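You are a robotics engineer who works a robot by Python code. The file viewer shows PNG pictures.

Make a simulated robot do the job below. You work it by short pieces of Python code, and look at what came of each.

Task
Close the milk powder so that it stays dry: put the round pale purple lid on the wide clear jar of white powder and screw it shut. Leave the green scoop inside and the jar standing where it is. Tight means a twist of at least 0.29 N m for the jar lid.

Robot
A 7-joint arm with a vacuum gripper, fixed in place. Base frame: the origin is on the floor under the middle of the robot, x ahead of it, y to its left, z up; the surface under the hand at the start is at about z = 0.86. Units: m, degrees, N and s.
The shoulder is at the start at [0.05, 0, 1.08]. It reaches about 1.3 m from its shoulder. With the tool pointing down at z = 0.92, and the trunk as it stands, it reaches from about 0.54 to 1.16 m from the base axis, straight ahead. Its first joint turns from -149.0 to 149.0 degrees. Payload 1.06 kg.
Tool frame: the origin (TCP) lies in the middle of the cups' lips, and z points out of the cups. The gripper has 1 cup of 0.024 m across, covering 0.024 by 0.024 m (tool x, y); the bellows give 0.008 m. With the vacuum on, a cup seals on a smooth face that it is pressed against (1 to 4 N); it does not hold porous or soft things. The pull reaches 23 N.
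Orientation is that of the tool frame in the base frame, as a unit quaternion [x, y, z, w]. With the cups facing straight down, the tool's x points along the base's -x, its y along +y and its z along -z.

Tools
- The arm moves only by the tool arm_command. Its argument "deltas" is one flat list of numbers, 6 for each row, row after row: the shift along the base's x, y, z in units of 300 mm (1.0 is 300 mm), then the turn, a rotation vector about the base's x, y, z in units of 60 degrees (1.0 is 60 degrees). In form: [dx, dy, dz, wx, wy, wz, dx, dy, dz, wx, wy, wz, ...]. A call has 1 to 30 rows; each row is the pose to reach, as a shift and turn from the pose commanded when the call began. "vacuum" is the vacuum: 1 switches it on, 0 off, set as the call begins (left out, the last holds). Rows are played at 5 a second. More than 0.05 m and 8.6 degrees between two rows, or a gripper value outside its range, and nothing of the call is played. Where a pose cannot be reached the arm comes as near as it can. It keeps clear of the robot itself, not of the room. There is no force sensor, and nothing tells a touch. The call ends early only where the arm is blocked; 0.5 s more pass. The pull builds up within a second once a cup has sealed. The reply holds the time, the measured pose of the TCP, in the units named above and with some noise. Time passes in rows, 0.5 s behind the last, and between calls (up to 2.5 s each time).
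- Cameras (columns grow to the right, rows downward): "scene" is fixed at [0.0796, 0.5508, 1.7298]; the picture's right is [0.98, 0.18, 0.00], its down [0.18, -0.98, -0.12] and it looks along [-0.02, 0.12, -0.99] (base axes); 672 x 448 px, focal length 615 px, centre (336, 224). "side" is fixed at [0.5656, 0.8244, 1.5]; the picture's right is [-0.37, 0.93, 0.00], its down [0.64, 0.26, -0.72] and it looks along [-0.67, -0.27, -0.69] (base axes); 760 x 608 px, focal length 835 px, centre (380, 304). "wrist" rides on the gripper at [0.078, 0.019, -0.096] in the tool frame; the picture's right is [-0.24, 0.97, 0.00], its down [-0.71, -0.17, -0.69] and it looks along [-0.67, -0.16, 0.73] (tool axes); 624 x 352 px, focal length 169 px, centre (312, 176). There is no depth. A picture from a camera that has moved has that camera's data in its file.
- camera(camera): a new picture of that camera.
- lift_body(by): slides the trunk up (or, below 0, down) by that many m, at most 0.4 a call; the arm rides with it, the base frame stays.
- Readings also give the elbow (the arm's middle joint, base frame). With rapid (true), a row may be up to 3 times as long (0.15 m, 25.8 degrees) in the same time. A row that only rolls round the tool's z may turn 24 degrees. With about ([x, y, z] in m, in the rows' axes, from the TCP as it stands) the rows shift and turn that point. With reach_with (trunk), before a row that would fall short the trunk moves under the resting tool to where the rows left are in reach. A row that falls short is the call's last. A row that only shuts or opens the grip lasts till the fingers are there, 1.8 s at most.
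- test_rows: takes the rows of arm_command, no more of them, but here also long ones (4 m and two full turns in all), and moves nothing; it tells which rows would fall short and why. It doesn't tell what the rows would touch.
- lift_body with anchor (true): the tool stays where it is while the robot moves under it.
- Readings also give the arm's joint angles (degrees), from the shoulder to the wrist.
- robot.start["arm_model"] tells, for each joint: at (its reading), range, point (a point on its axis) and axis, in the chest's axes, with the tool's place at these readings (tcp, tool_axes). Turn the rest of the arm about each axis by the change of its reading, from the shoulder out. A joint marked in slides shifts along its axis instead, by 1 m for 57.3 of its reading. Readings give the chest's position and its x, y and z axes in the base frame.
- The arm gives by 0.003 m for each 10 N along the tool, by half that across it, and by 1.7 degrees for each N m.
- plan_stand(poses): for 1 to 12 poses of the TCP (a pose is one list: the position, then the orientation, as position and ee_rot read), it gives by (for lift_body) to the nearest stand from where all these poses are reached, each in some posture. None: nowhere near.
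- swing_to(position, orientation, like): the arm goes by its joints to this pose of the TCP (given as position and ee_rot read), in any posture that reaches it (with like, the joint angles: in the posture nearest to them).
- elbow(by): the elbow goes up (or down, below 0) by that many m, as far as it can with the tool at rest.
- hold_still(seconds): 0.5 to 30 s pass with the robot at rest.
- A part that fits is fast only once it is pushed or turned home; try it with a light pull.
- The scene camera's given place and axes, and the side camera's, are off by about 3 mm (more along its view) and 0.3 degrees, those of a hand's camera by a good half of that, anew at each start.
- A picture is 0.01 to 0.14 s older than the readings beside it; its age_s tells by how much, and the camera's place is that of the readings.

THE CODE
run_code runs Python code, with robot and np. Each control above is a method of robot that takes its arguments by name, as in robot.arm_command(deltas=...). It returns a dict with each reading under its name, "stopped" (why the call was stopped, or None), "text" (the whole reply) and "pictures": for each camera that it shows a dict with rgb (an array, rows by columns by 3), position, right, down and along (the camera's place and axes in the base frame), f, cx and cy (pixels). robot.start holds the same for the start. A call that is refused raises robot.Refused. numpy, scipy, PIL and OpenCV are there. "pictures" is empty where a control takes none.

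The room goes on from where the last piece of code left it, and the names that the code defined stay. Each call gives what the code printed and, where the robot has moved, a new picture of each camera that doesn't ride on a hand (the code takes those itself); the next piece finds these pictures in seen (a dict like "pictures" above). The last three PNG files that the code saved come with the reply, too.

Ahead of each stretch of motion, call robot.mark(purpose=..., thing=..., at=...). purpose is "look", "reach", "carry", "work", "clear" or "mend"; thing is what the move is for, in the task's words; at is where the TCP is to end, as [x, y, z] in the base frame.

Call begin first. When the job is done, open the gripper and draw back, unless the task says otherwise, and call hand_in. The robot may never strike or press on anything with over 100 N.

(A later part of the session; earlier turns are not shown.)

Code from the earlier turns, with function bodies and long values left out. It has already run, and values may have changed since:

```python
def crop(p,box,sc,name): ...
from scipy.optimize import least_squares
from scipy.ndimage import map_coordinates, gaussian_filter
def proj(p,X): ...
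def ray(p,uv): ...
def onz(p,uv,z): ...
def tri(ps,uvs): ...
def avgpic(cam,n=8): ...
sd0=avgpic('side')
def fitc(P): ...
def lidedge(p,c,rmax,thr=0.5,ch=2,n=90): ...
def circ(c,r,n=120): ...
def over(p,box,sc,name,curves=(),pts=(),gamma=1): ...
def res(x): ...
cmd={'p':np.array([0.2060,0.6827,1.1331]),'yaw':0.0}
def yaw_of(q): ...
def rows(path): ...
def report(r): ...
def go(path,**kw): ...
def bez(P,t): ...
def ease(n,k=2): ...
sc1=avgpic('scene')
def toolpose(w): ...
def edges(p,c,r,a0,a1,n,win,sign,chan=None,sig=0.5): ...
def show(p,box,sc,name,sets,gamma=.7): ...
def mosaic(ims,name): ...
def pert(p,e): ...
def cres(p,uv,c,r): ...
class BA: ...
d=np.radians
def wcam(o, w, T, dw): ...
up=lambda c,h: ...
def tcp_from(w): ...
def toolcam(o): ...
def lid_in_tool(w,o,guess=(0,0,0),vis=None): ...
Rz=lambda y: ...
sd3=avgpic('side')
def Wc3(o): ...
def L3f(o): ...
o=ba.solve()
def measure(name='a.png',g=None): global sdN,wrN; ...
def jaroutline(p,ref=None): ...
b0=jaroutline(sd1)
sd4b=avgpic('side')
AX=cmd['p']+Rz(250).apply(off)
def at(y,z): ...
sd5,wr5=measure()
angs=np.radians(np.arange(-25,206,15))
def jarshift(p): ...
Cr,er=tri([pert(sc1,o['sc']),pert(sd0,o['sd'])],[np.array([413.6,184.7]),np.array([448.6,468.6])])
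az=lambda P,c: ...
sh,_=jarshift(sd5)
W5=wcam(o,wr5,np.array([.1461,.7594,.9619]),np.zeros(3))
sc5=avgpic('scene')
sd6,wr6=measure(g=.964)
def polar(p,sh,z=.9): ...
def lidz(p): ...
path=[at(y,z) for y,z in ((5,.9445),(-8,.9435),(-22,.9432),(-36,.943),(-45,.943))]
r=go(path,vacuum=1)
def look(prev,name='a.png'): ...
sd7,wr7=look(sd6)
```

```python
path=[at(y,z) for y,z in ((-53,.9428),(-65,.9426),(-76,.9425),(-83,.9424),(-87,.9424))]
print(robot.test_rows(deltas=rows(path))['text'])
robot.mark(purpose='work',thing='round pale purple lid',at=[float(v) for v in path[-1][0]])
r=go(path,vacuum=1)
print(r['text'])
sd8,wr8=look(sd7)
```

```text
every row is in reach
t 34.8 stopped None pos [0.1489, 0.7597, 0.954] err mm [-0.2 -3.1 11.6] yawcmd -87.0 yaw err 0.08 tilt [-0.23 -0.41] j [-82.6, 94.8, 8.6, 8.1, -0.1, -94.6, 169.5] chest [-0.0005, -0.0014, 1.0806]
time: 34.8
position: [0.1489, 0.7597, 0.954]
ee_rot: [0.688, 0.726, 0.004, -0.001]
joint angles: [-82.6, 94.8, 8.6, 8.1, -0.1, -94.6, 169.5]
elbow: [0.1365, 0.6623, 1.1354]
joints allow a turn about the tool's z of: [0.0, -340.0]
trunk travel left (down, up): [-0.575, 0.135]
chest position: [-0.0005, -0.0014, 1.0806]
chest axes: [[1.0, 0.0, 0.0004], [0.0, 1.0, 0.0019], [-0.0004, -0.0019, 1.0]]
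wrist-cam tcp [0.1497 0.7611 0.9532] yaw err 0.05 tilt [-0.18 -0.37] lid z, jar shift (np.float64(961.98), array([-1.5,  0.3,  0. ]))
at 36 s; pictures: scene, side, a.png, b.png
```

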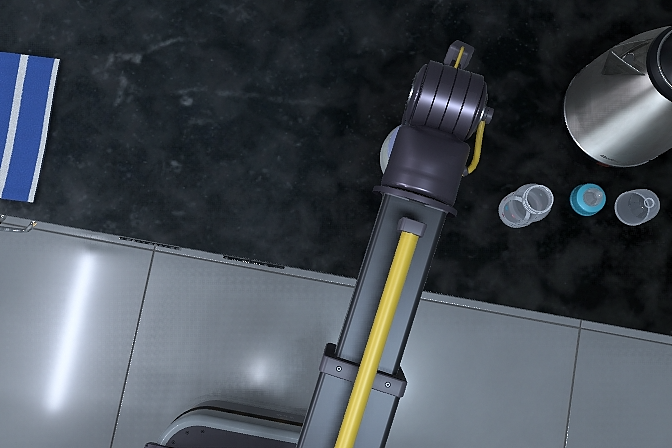

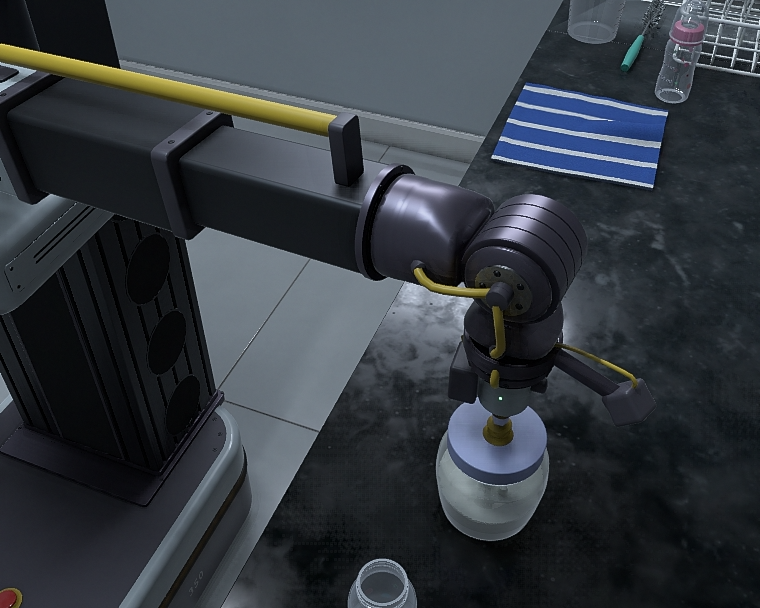

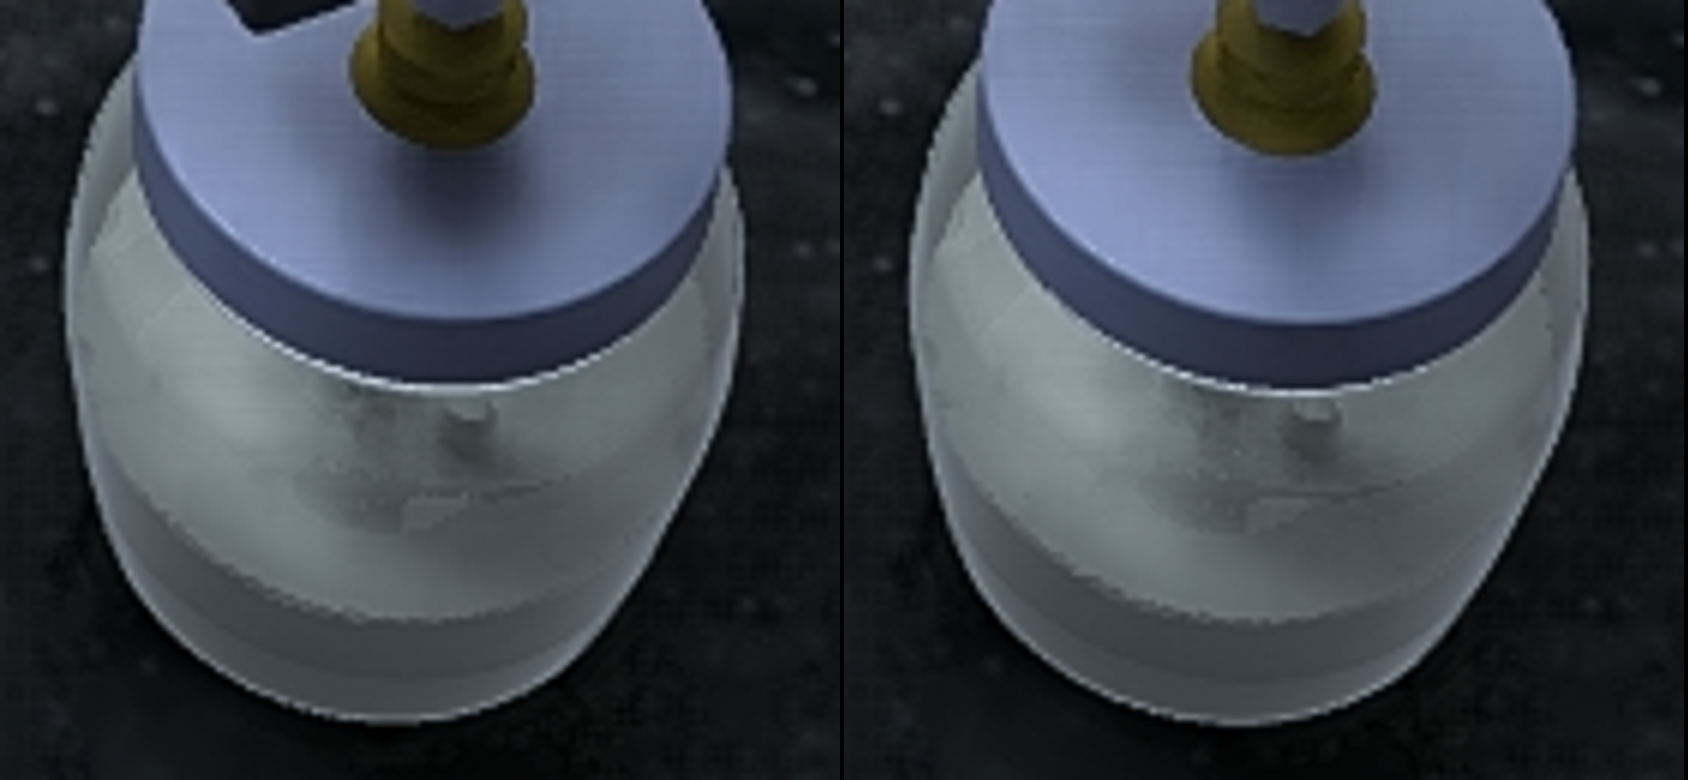

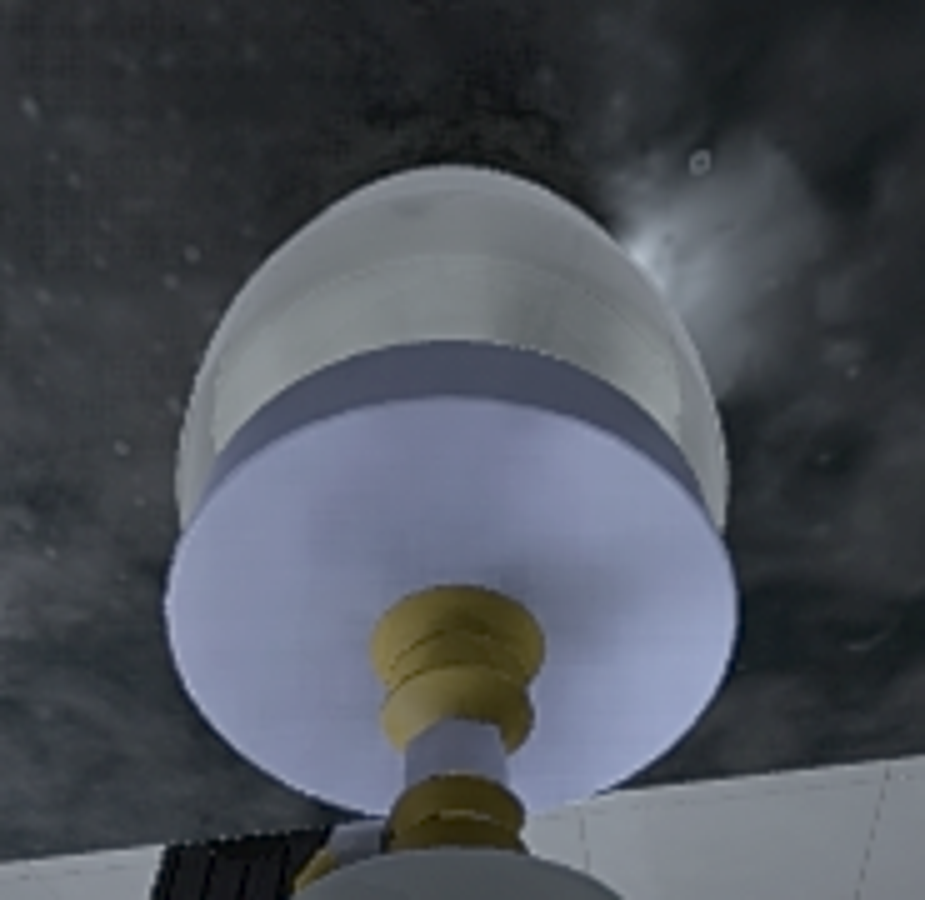

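```python
p0=cmd['p'].copy();A2=AX+[-0.0004,-0.0003,0]
P=lambda z,b=A2:np.array([b[0],b[1],z])
path=[(P(.950,p0),-87),(P(.957,p0),-87),(P(.963,p0),-87),(P(.969,p0),-87),(P(.973),-81)]+[(P(.973),y) for y in (-65,-43,-21,1,23,45,67,87,100)]
robot.mark(purpose='clear',thing='round pale purple lid',at=[float(v) for v in path[-1][0]])
r=go(path,vacuum=0)
print(r['text'])
sd9,wr9=look(sd8)
c9,e9=lid_in_tool(wr9,o,guess=(0,0,-.0115),vis='c.png')
print(Rz(100).apply(c9)*1000)
```

```text
t 39.9 stopped None pos [0.148, 0.7616, 0.9721] err mm [ 0.4  0.4 -0.9] yawcmd 100.0 yaw err 0.39 tilt [ 0.18 -0.15] j [-82.7, 96.4, 8.6, 8.1, 0.1, -96.2, -17.6] chest [-0.0, 0.0, 1.0794]
time: 39.9
position: [0.148, 0.7616, 0.9721]
ee_rot: [0.768, -0.64, -0.002, 0.0]
joint angles: [-82.7, 96.4, 8.6, 8.1, 0.1, -96.2, -17.6]
elbow: [0.1356, 0.6589, 1.1573]
joints allow a turn about the tool's z of: [190.0, -150.0]
trunk travel left (down, up): [-0.575, 0.135]
chest position: [-0.0, 0.0, 1.0794]
chest axes: [[1.0, 0.0, 0.0001], [0.0, 1.0, -0.0002], [-0.0001, 0.0002, 1.0]]
wrist-cam tcp [0.1482 0.7609 0.9711] yaw err 0.32 tilt [ 0.01 -0.18] lid z, jar shift (np.float64(962.15), array([-1.6,  0.3,  0. ]))
lid in tool mm [ -0.26   0.11 -10.12] rms 0.52 cup [-0.76  0.1   0.64]
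[ -0.06031729  -0.27675    -10.11599873]
at 42 s; pictures: scene, side, a.png, b.png, c.png
```

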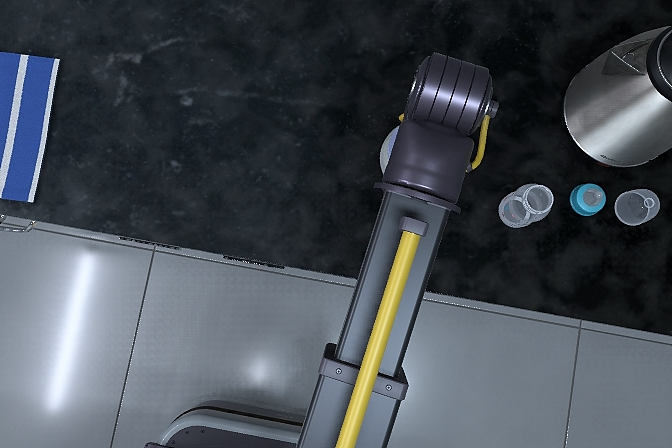

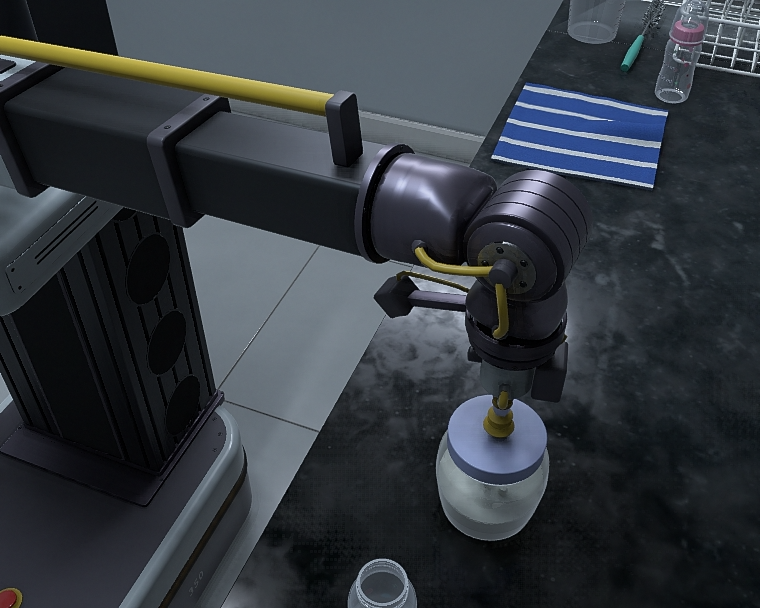

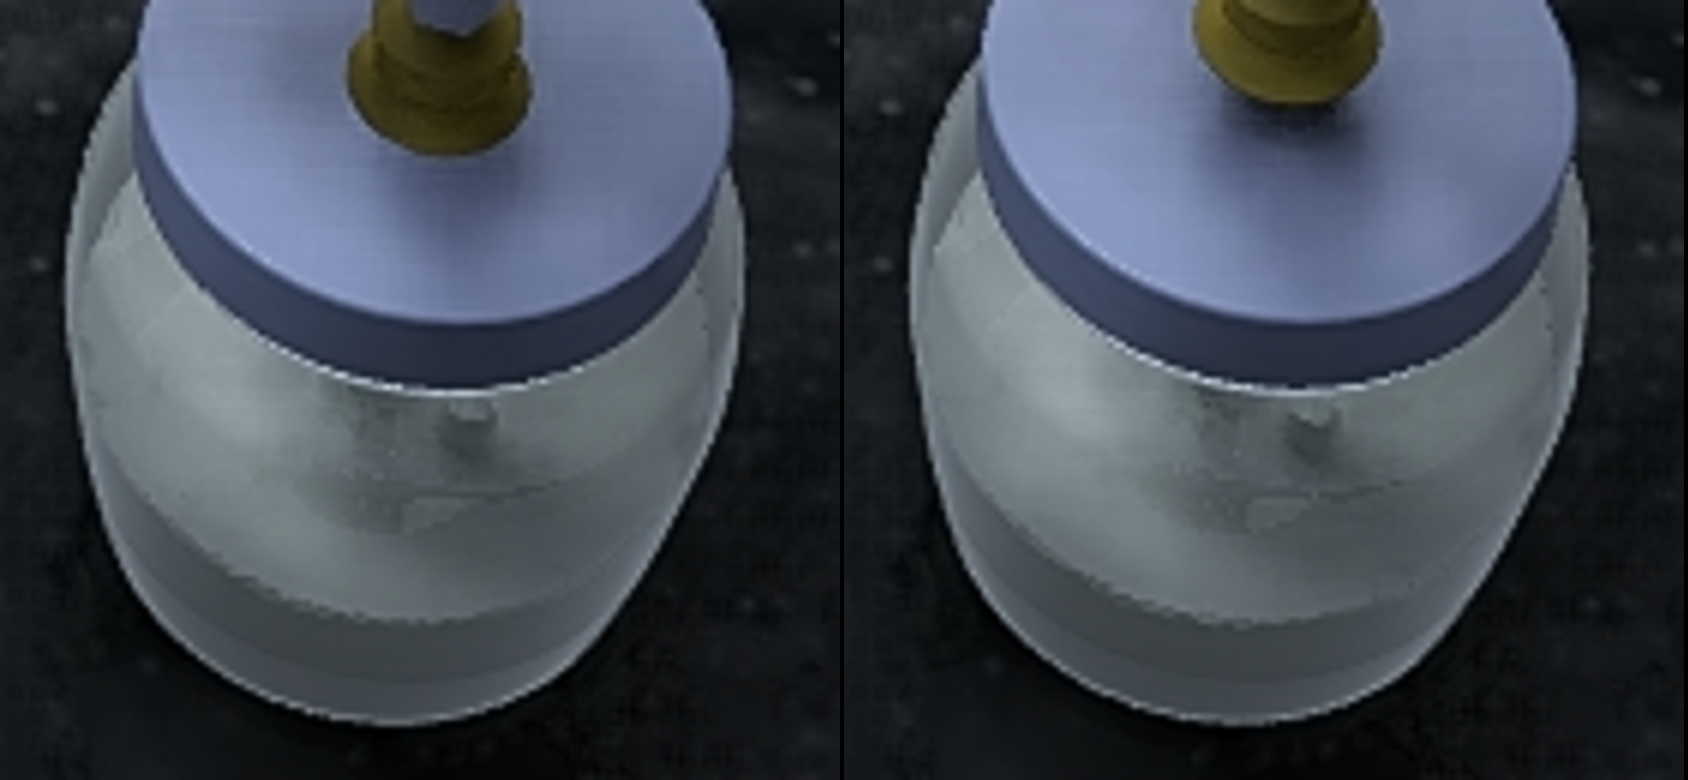

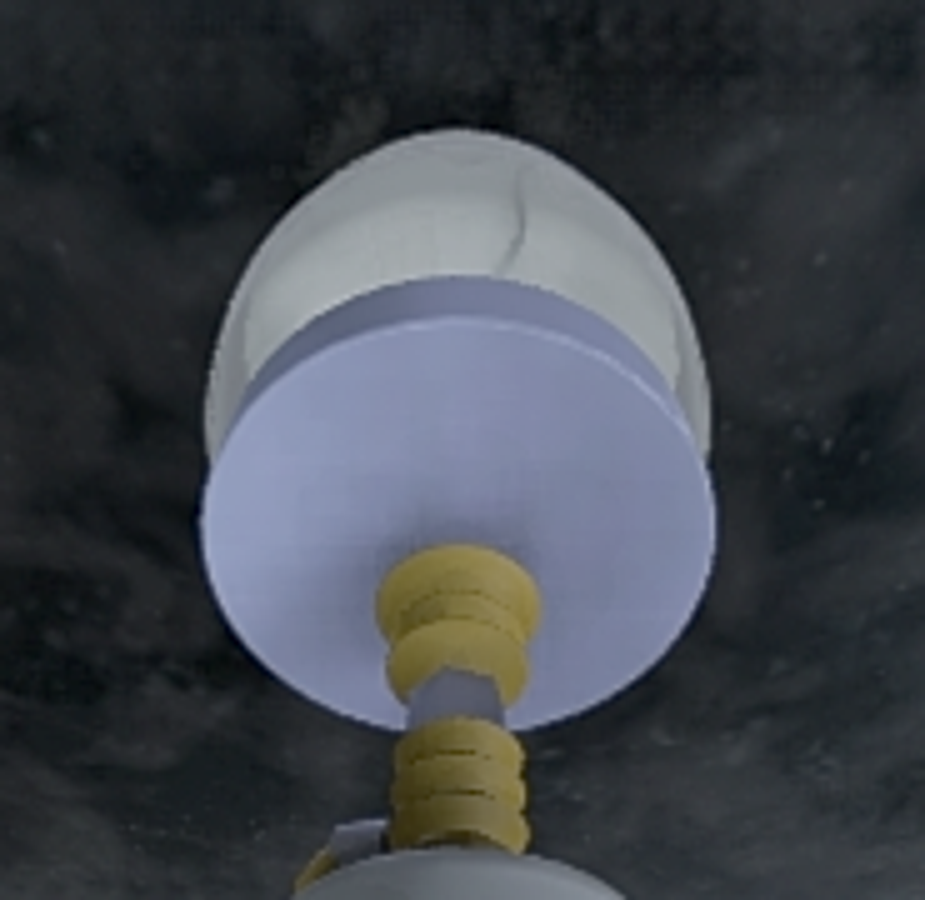

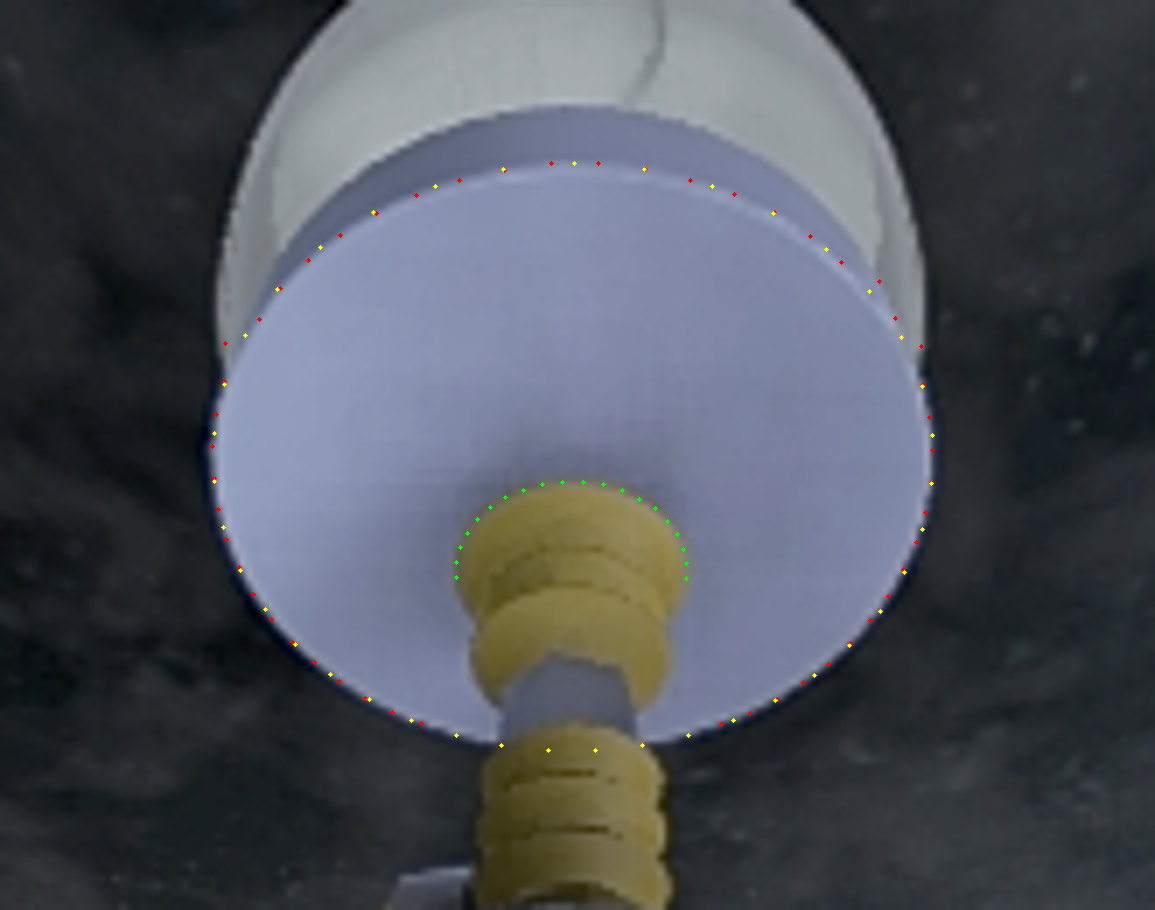

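```python
def crease(w,sh,lo=-170,hi=-60,zt=None):
    T,(y,tl)=tcp_from(w)
    c=o['J']+sh
    T=np.array([c[0],c[1],T[2] if zt is None else zt])
    W=wcam(o,w,T,np.zeros(3));g=w['rgbf'].mean(2)
    A=np.arange(lo,hi,.25);out=[]
    for rr in(.031,.033,.035,.037):
        uv=proj(W,np.c_[c[0]+rr*np.cos(d(A)),c[1]+rr*np.sin(d(A)),np.full(len(A),.900)])
        v=map_coordinates(g,[uv[:,1]-.5,uv[:,0]-.5],order=1);v=gaussian_filter(v,2)-gaussian_filter(v,14)
        out.append((A[np.argmin(v)],round(v.min(),1)))
    return [(float(a),float(b)) for a,b in out]
print('wr5',crease(wr5,jarshift(sd5)[0],-150,-85),'wr9',crease(wr9,jarshift(sd9)[0],-135,-60))
path=[(P(z),100) for z in(.966,.961,.956,.950,.945,.9418)]+[(P(z),y) for y,z in((94,.9415),(83,.9414),(72,.9413),(61,.9412),(55,.9412))]
robot.mark(purpose='work',thing='round pale purple lid',at=[float(v) for v in path[-1][0]])
r=go(path,vacuum=1)
print(r['text'])
sd10,wr10=look(sd9)
print(crease(wr10,jarshift(sd10)[0],-170,-100))
```

```text
wr5 [(-111.0, -10.8), (-110.5, -13.5), (-109.5, -12.0), (-107.75, -6.4)] wr9 [(-113.25, -16.9), (-113.75, -17.6), (-112.5, -19.0), (-111.0, -13.0)]
t 44.3 stopped None pos [0.1476, 0.7601, 0.9529] err mm [ 0.  -1.1 11.7] yawcmd 55.0 yaw err 0.79 tilt [-0.2  -0.36] j [-82.7, 94.8, 8.5, 8.1, -0.1, -94.5, 26.9] chest [0.0012, -0.0018, 1.0812]
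time: 44.3
position: [0.1476, 0.7601, 0.9529]
ee_rot: [-0.468, 0.884, 0.002, 0.003]
joint angles: [-82.7, 94.8, 8.5, 8.1, -0.1, -94.5, 26.9]
elbow: [0.1361, 0.6631, 1.1357]
joints allow a turn about the tool's z of: [140.0, -200.0]
trunk travel left (down, up): [-0.575, 0.135]
chest position: [0.0012, -0.0018, 1.0812]
chest axes: [[1.0, 0.0, 0.0004], [0.0, 1.0, 0.002], [-0.0004, -0.002, 1.0]]
wrist-cam tcp [0.1474 0.7614 0.9522] yaw err 0.28 tilt [-0.23 -0.5 ] lid z, jar shift (np.float64(961.94), array([-1.6,  0.2,  0. ]))
[(-112.75, -11.4), (-112.75, -17.9), (-112.5, -11.8), (-111.0, -10.6)]
at 46 s; pictures: scene, side, a.png, b.png
```

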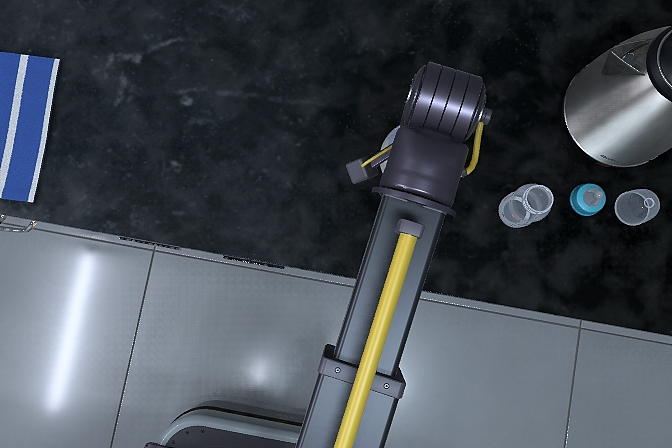

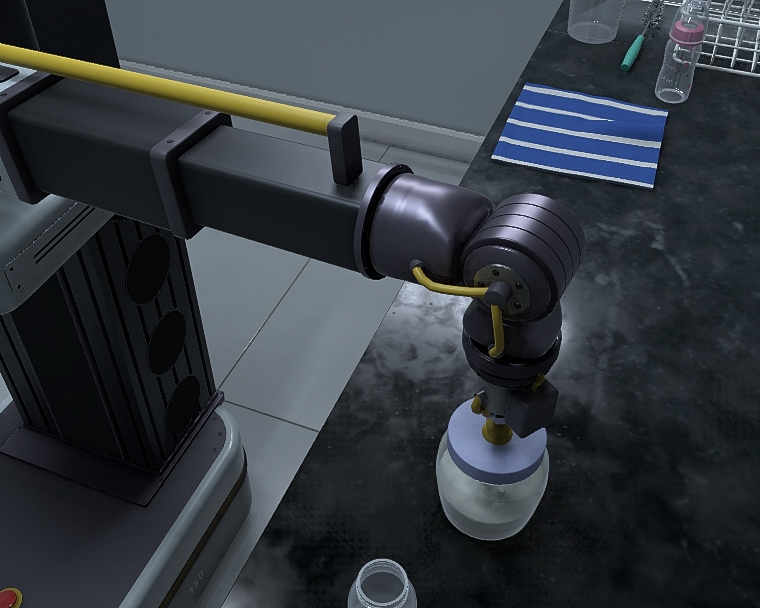

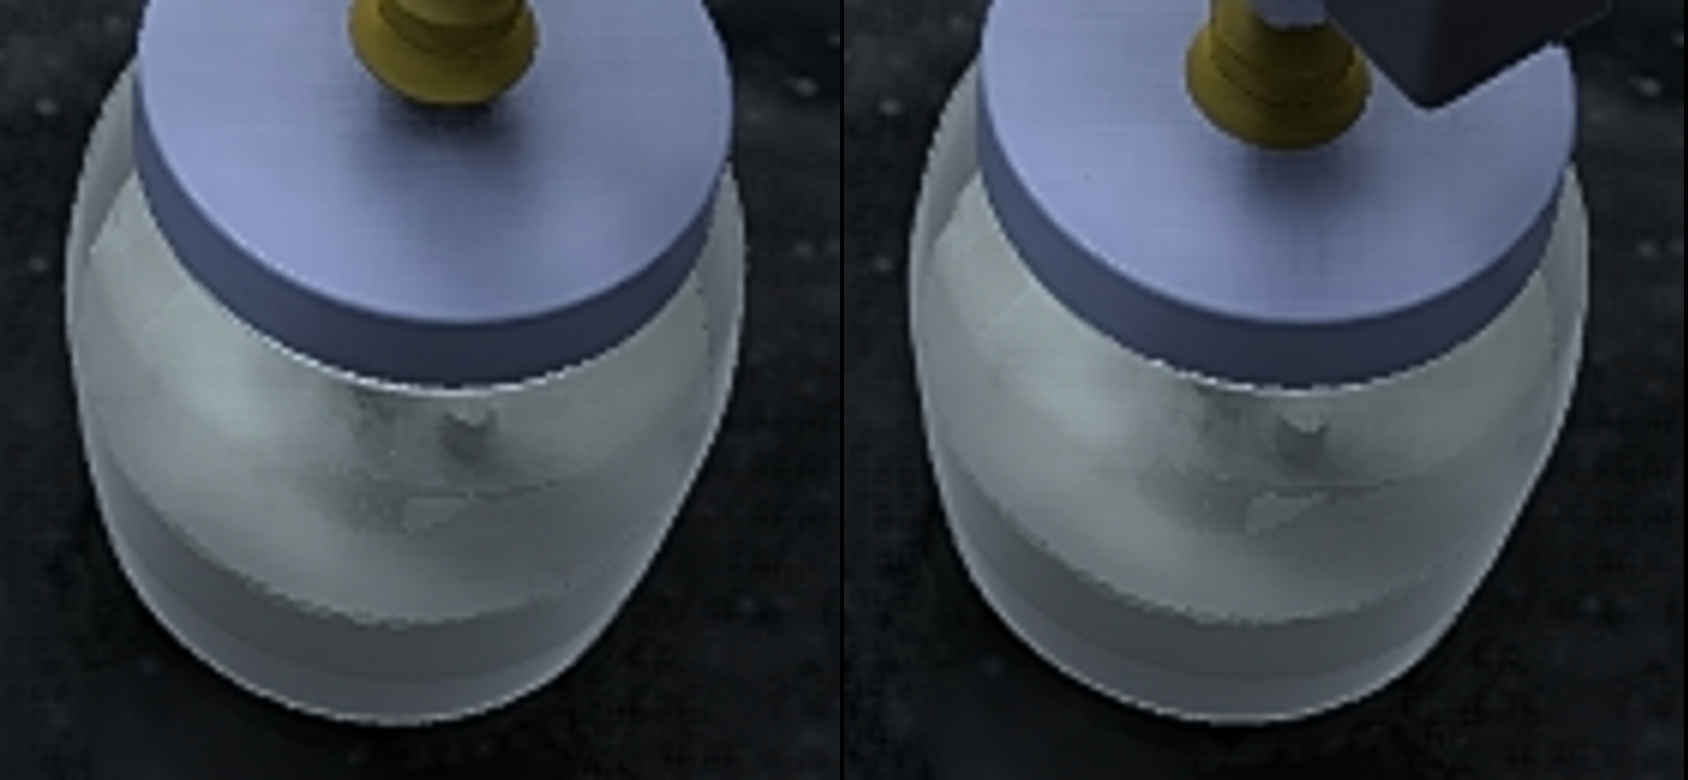

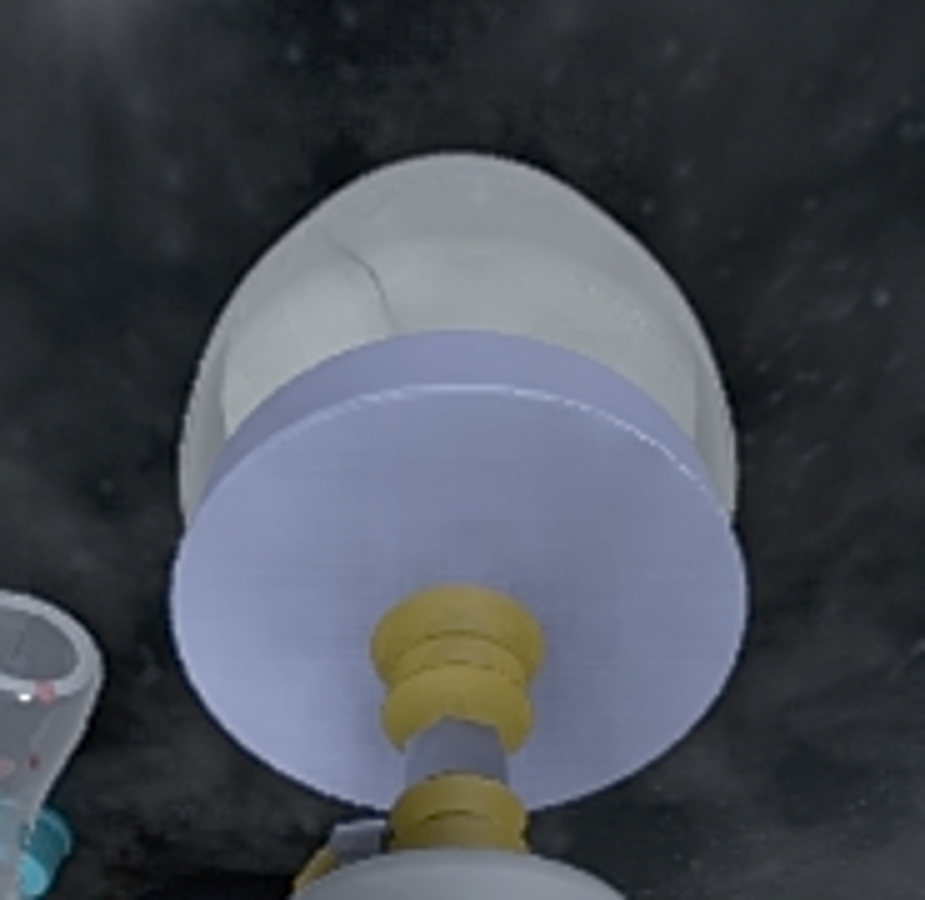

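```python
path=[(P(.9385),55),(P(.9365),53)]+[(P(.9365),y) for y in(47,41,35,29)]
robot.mark(purpose='work',thing='round pale purple lid',at=[float(v) for v in path[-1][0]])
r=go(path,vacuum=1)
for i in range(3):
    w=robot.camera(camera='wrist')['pictures']['wrist'];print(round(tcp_from(w)[1][0]-29,2),w['age_s'])
sd11,wr11=look(sd10)
print(crease(wr11,jarshift(sd11)[0],-170,-105))
```

```text
t 47.7 stopped None pos [0.148, 0.7596, 0.9526] err mm [ 0.4 -1.6 16.1] yawcmd 29.0 yaw err 0.91 tilt [-0.16 -0.28] j [-82.7, 94.8, 8.5, 8.1, -0.2, -94.5, 52.8] chest [0.0007, -0.003, 1.0796]
0.95 0.047
0.86 0.024
0.75 0.024
wrist-cam tcp [0.1484 0.7593 0.9522] yaw err 0.23 tilt [-0.34 -0.24] lid z, jar shift (np.float64(961.79), array([-1.4,  0. ,  0. ]))
[(-114.5, -6.6), (-114.5, -3.0), (-114.0, -7.5), (-113.0, -15.0)]
at 50 s; pictures: scene, side, a.png, b.png
```

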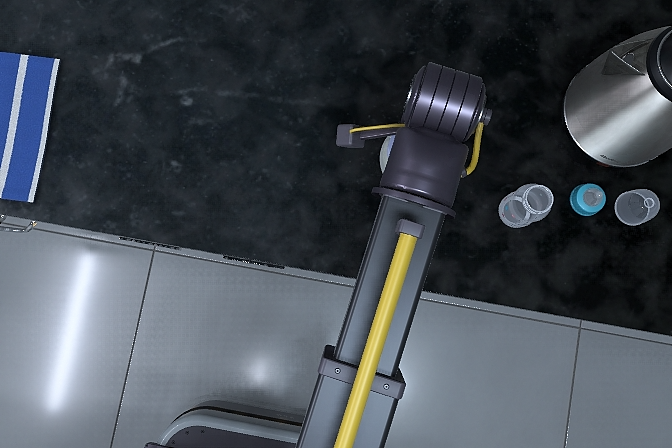

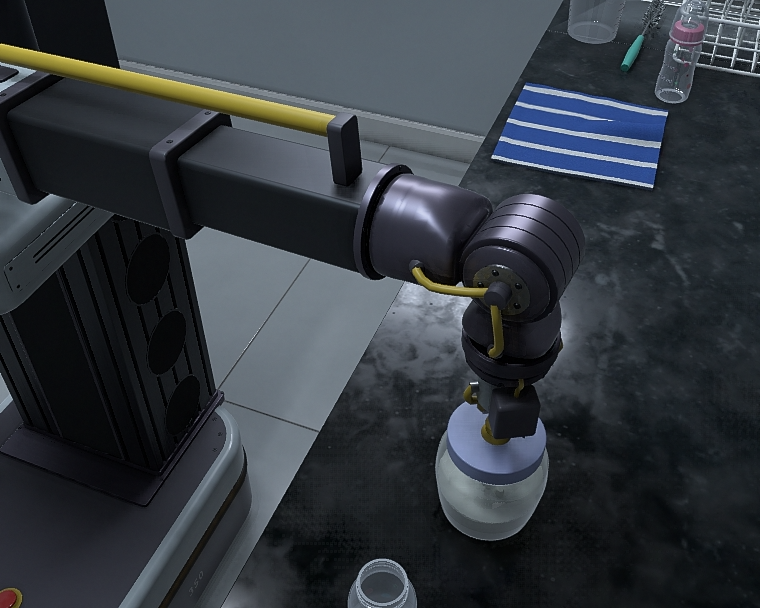

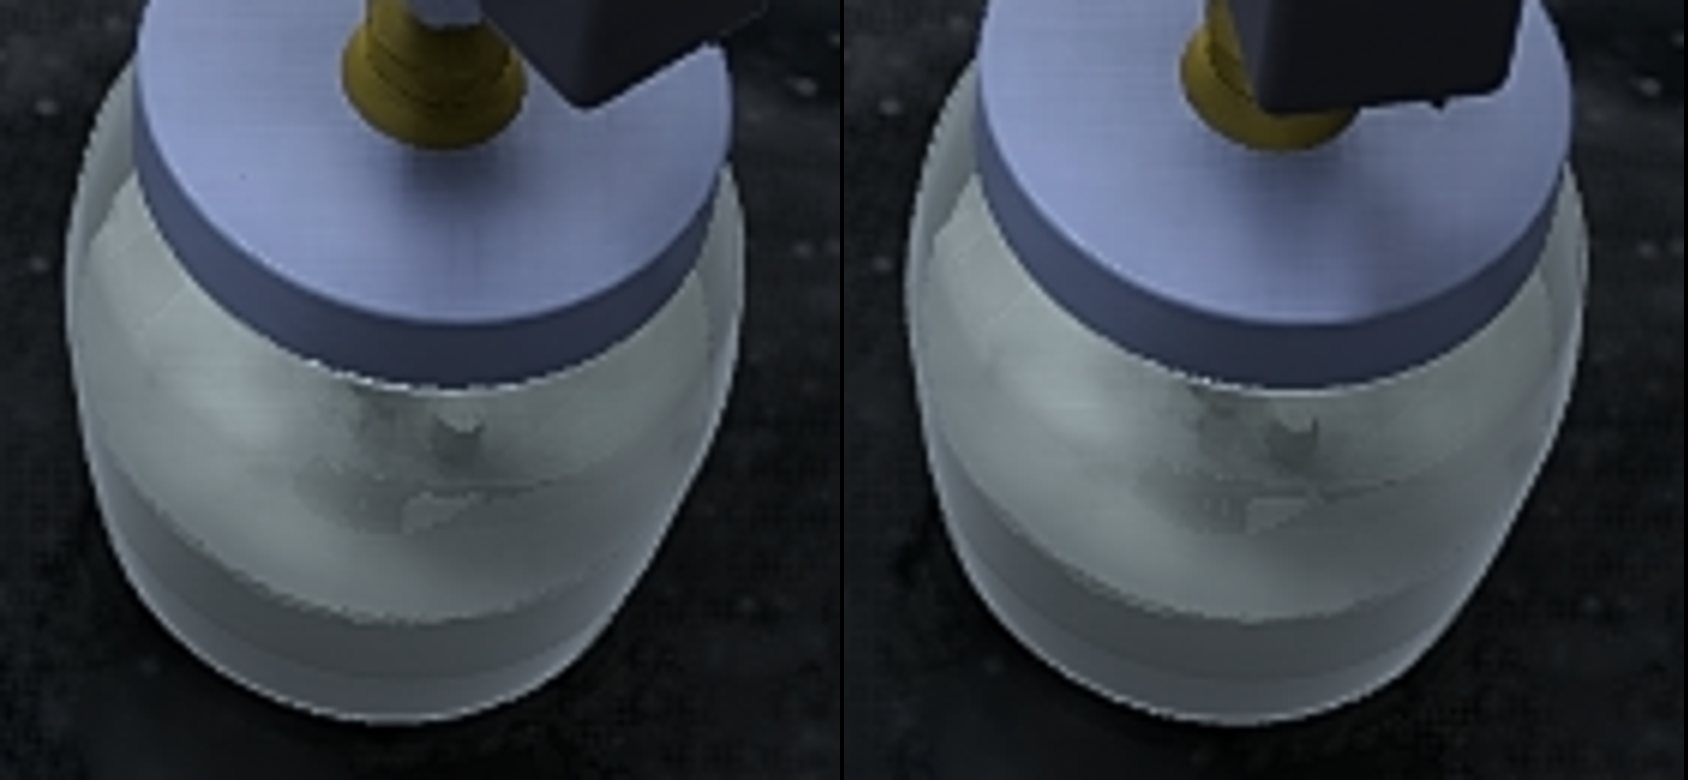

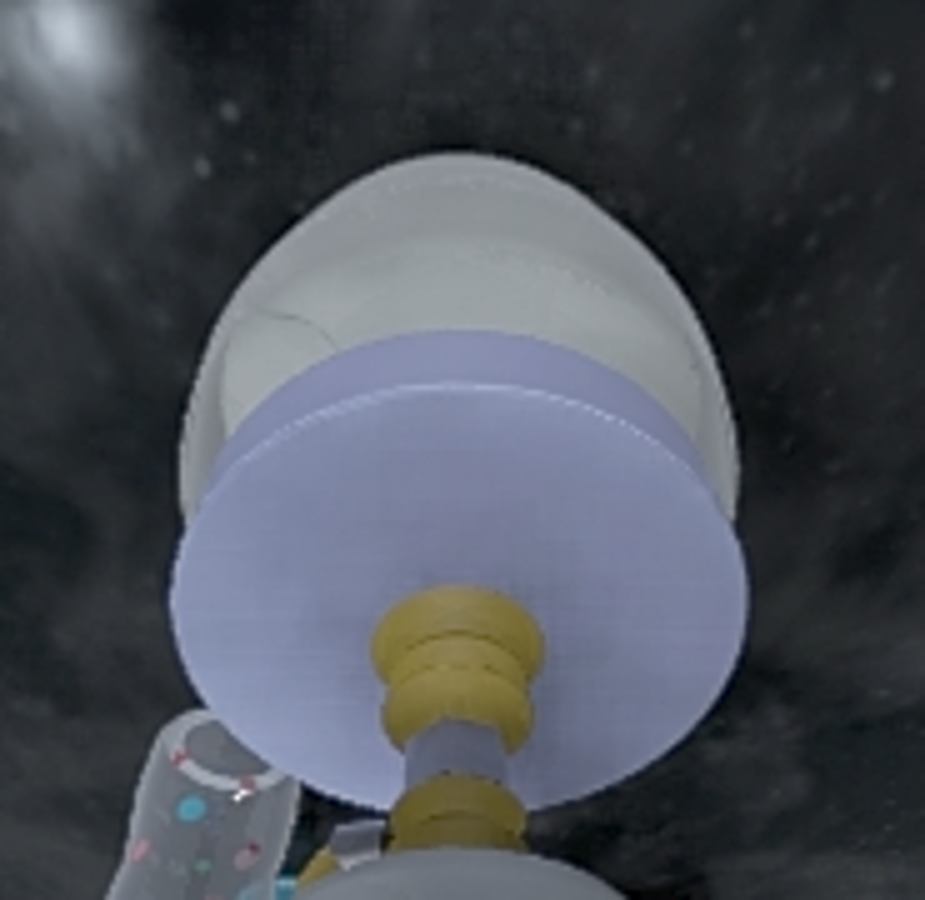

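```python
path=[(P(z),29.5) for z in(.944,.952,.958,.9615,.9627)]+[(P(.9627),y) for y in(32,38,45,52,57,59.5)]
robot.mark(purpose='mend',thing='wide clear jar of white powder',at=[float(v) for v in path[-1][0]])
r=go(path,vacuum=1)
sd12,wr12=look(sd3)
print(crease(wr12,jarshift(sd12)[0],-125,-65))
```

```text
t 52.4 stopped None pos [0.1481, 0.7602, 0.9625] err mm [ 0.5 -1.  -0.2] yawcmd 59.5 yaw err -0.01 tilt [ 0.16 -0.04] j [-82.6, 95.6, 8.6, 8.1, 0.1, -95.7, 23.1] chest [-0.0005, -0.0002, 1.0801]
wrist-cam tcp [0.1488 0.7604 0.9614] yaw err -0.12 tilt [-0.06 -0.05] lid z, jar shift (np.float64(961.92), array([-5.3,  0.1,  0. ]))
[(-65.25, -18.3), (-80.75, -3.9), (-80.0, -16.1), (-79.0, -9.3)]
at 54 s; pictures: scene, side, a.png, b.png
```

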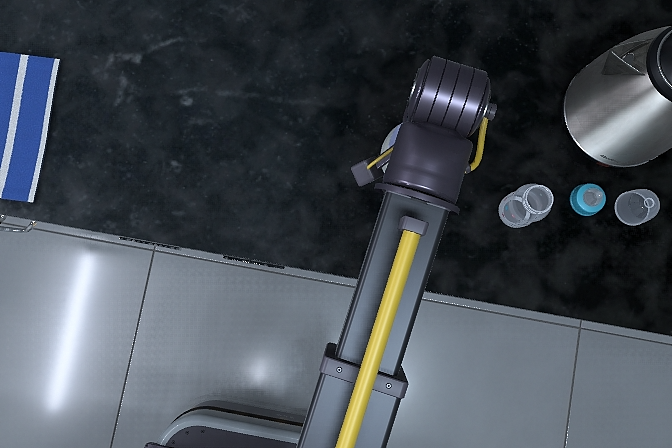

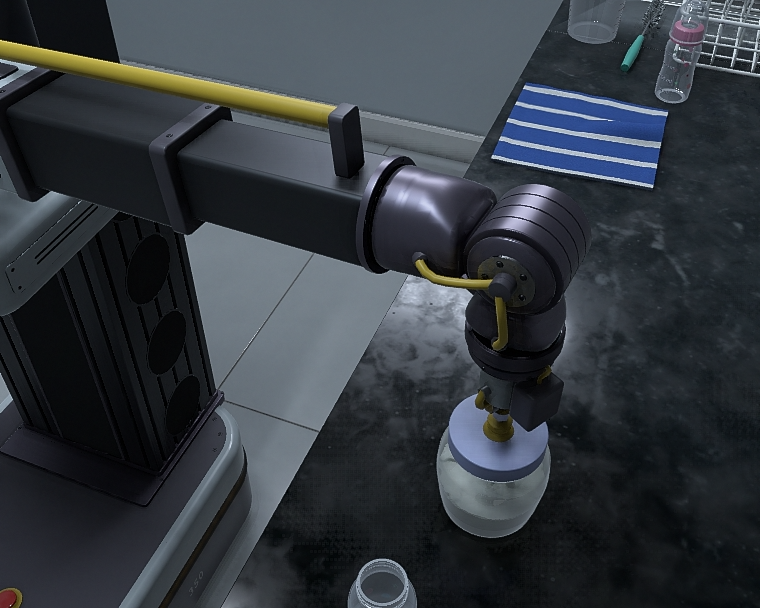

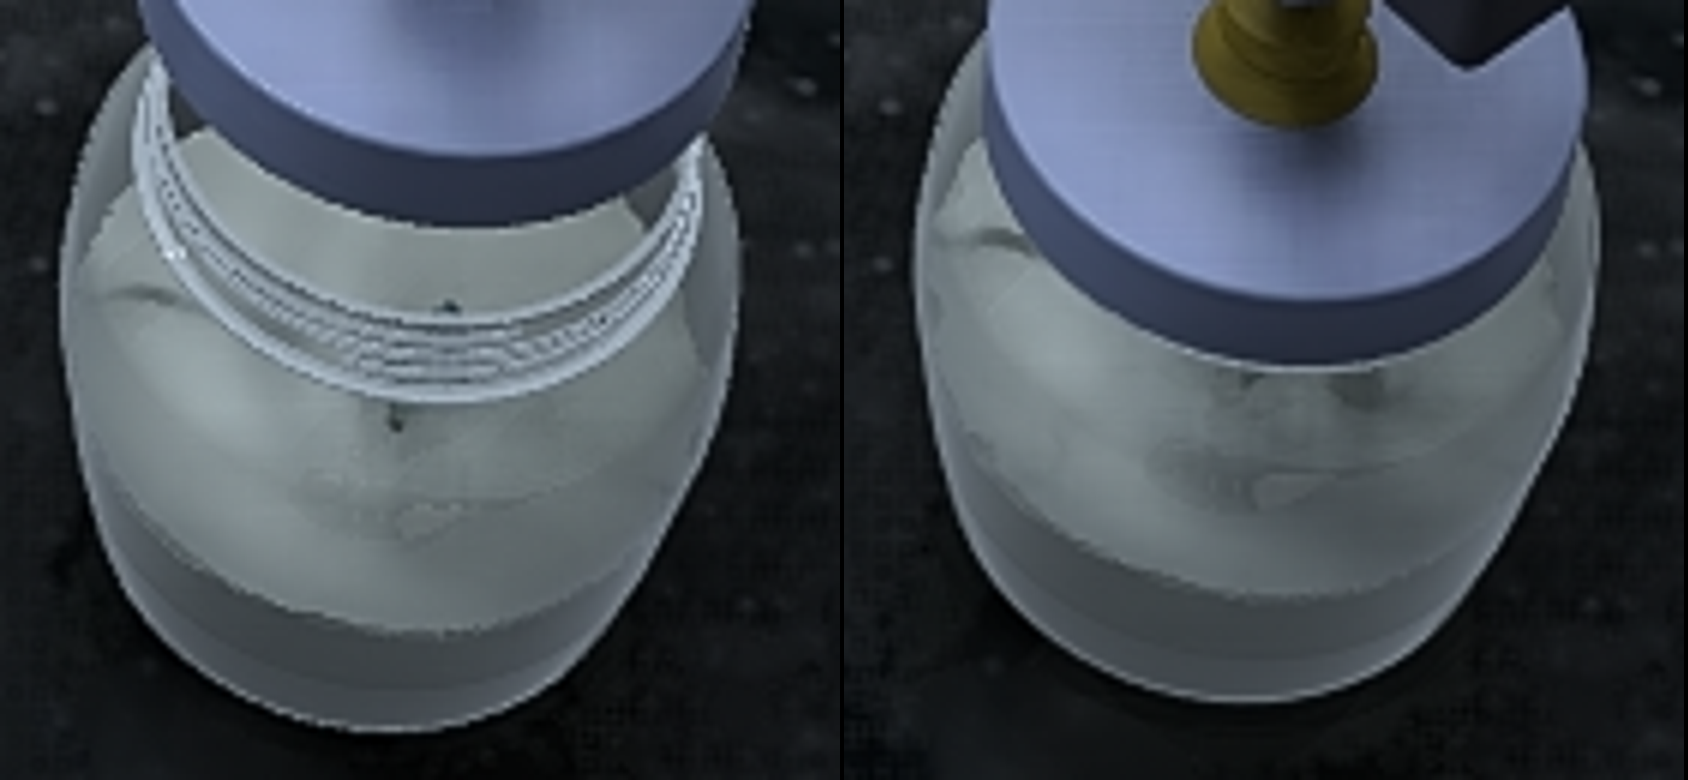

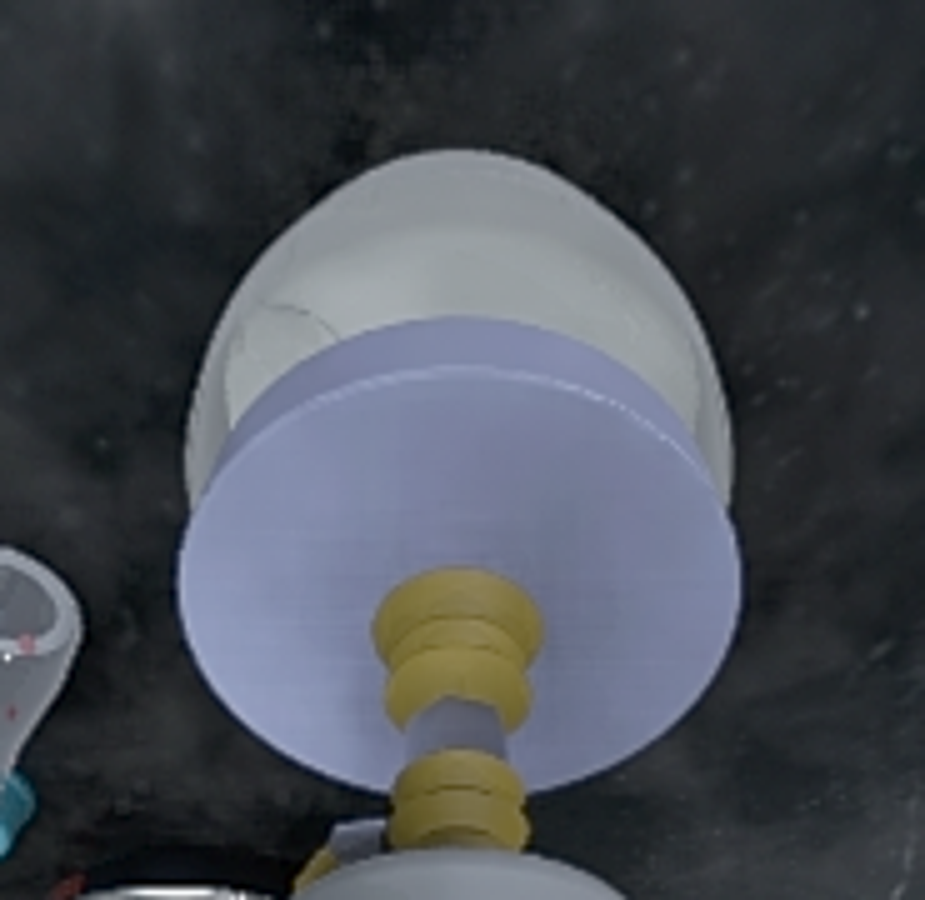

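```python
c12,_=lid_in_tool(wr12,o,guess=(0,0,.004))
path=[(P(z),59.5) for z in(.9605,.9583,.9565,.9550)]
robot.mark(purpose='mend',thing='wide clear jar of white powder',at=[float(v) for v in path[-1][0]])
r=go(path,vacuum=1)
sd13,wr13=look(sd11)
print(crease(wr13,jarshift(sd13)[0],-110,-72))
```

```text
lid in tool mm [-0.69  0.35  4.88] rms 0.39 cup [ 4.14 -1.09 -2.39]
t 55.1 stopped None pos [0.1485, 0.7605, 0.9575] err mm [ 0.9 -0.7  2.5] yawcmd 59.5 yaw err -0.07 tilt [ 0.06 -0.1 ] j [-82.6, 95.2, 8.5, 8.1, 0.1, -95.2, 23.3] chest [-0.0006, -0.0006, 1.0802]
wrist-cam tcp [0.1492 0.7596 0.9576] yaw err -0.13 tilt [ 0.02 -0.1 ] lid z, jar shift (np.float64(961.52), array([-1.3,  0. ,  0. ]))
[(-83.0, -9.3), (-82.25, -4.4), (-83.0, -13.5), (-81.75, -9.9)]
at 57 s; pictures: scene, side, a.png, b.png
```

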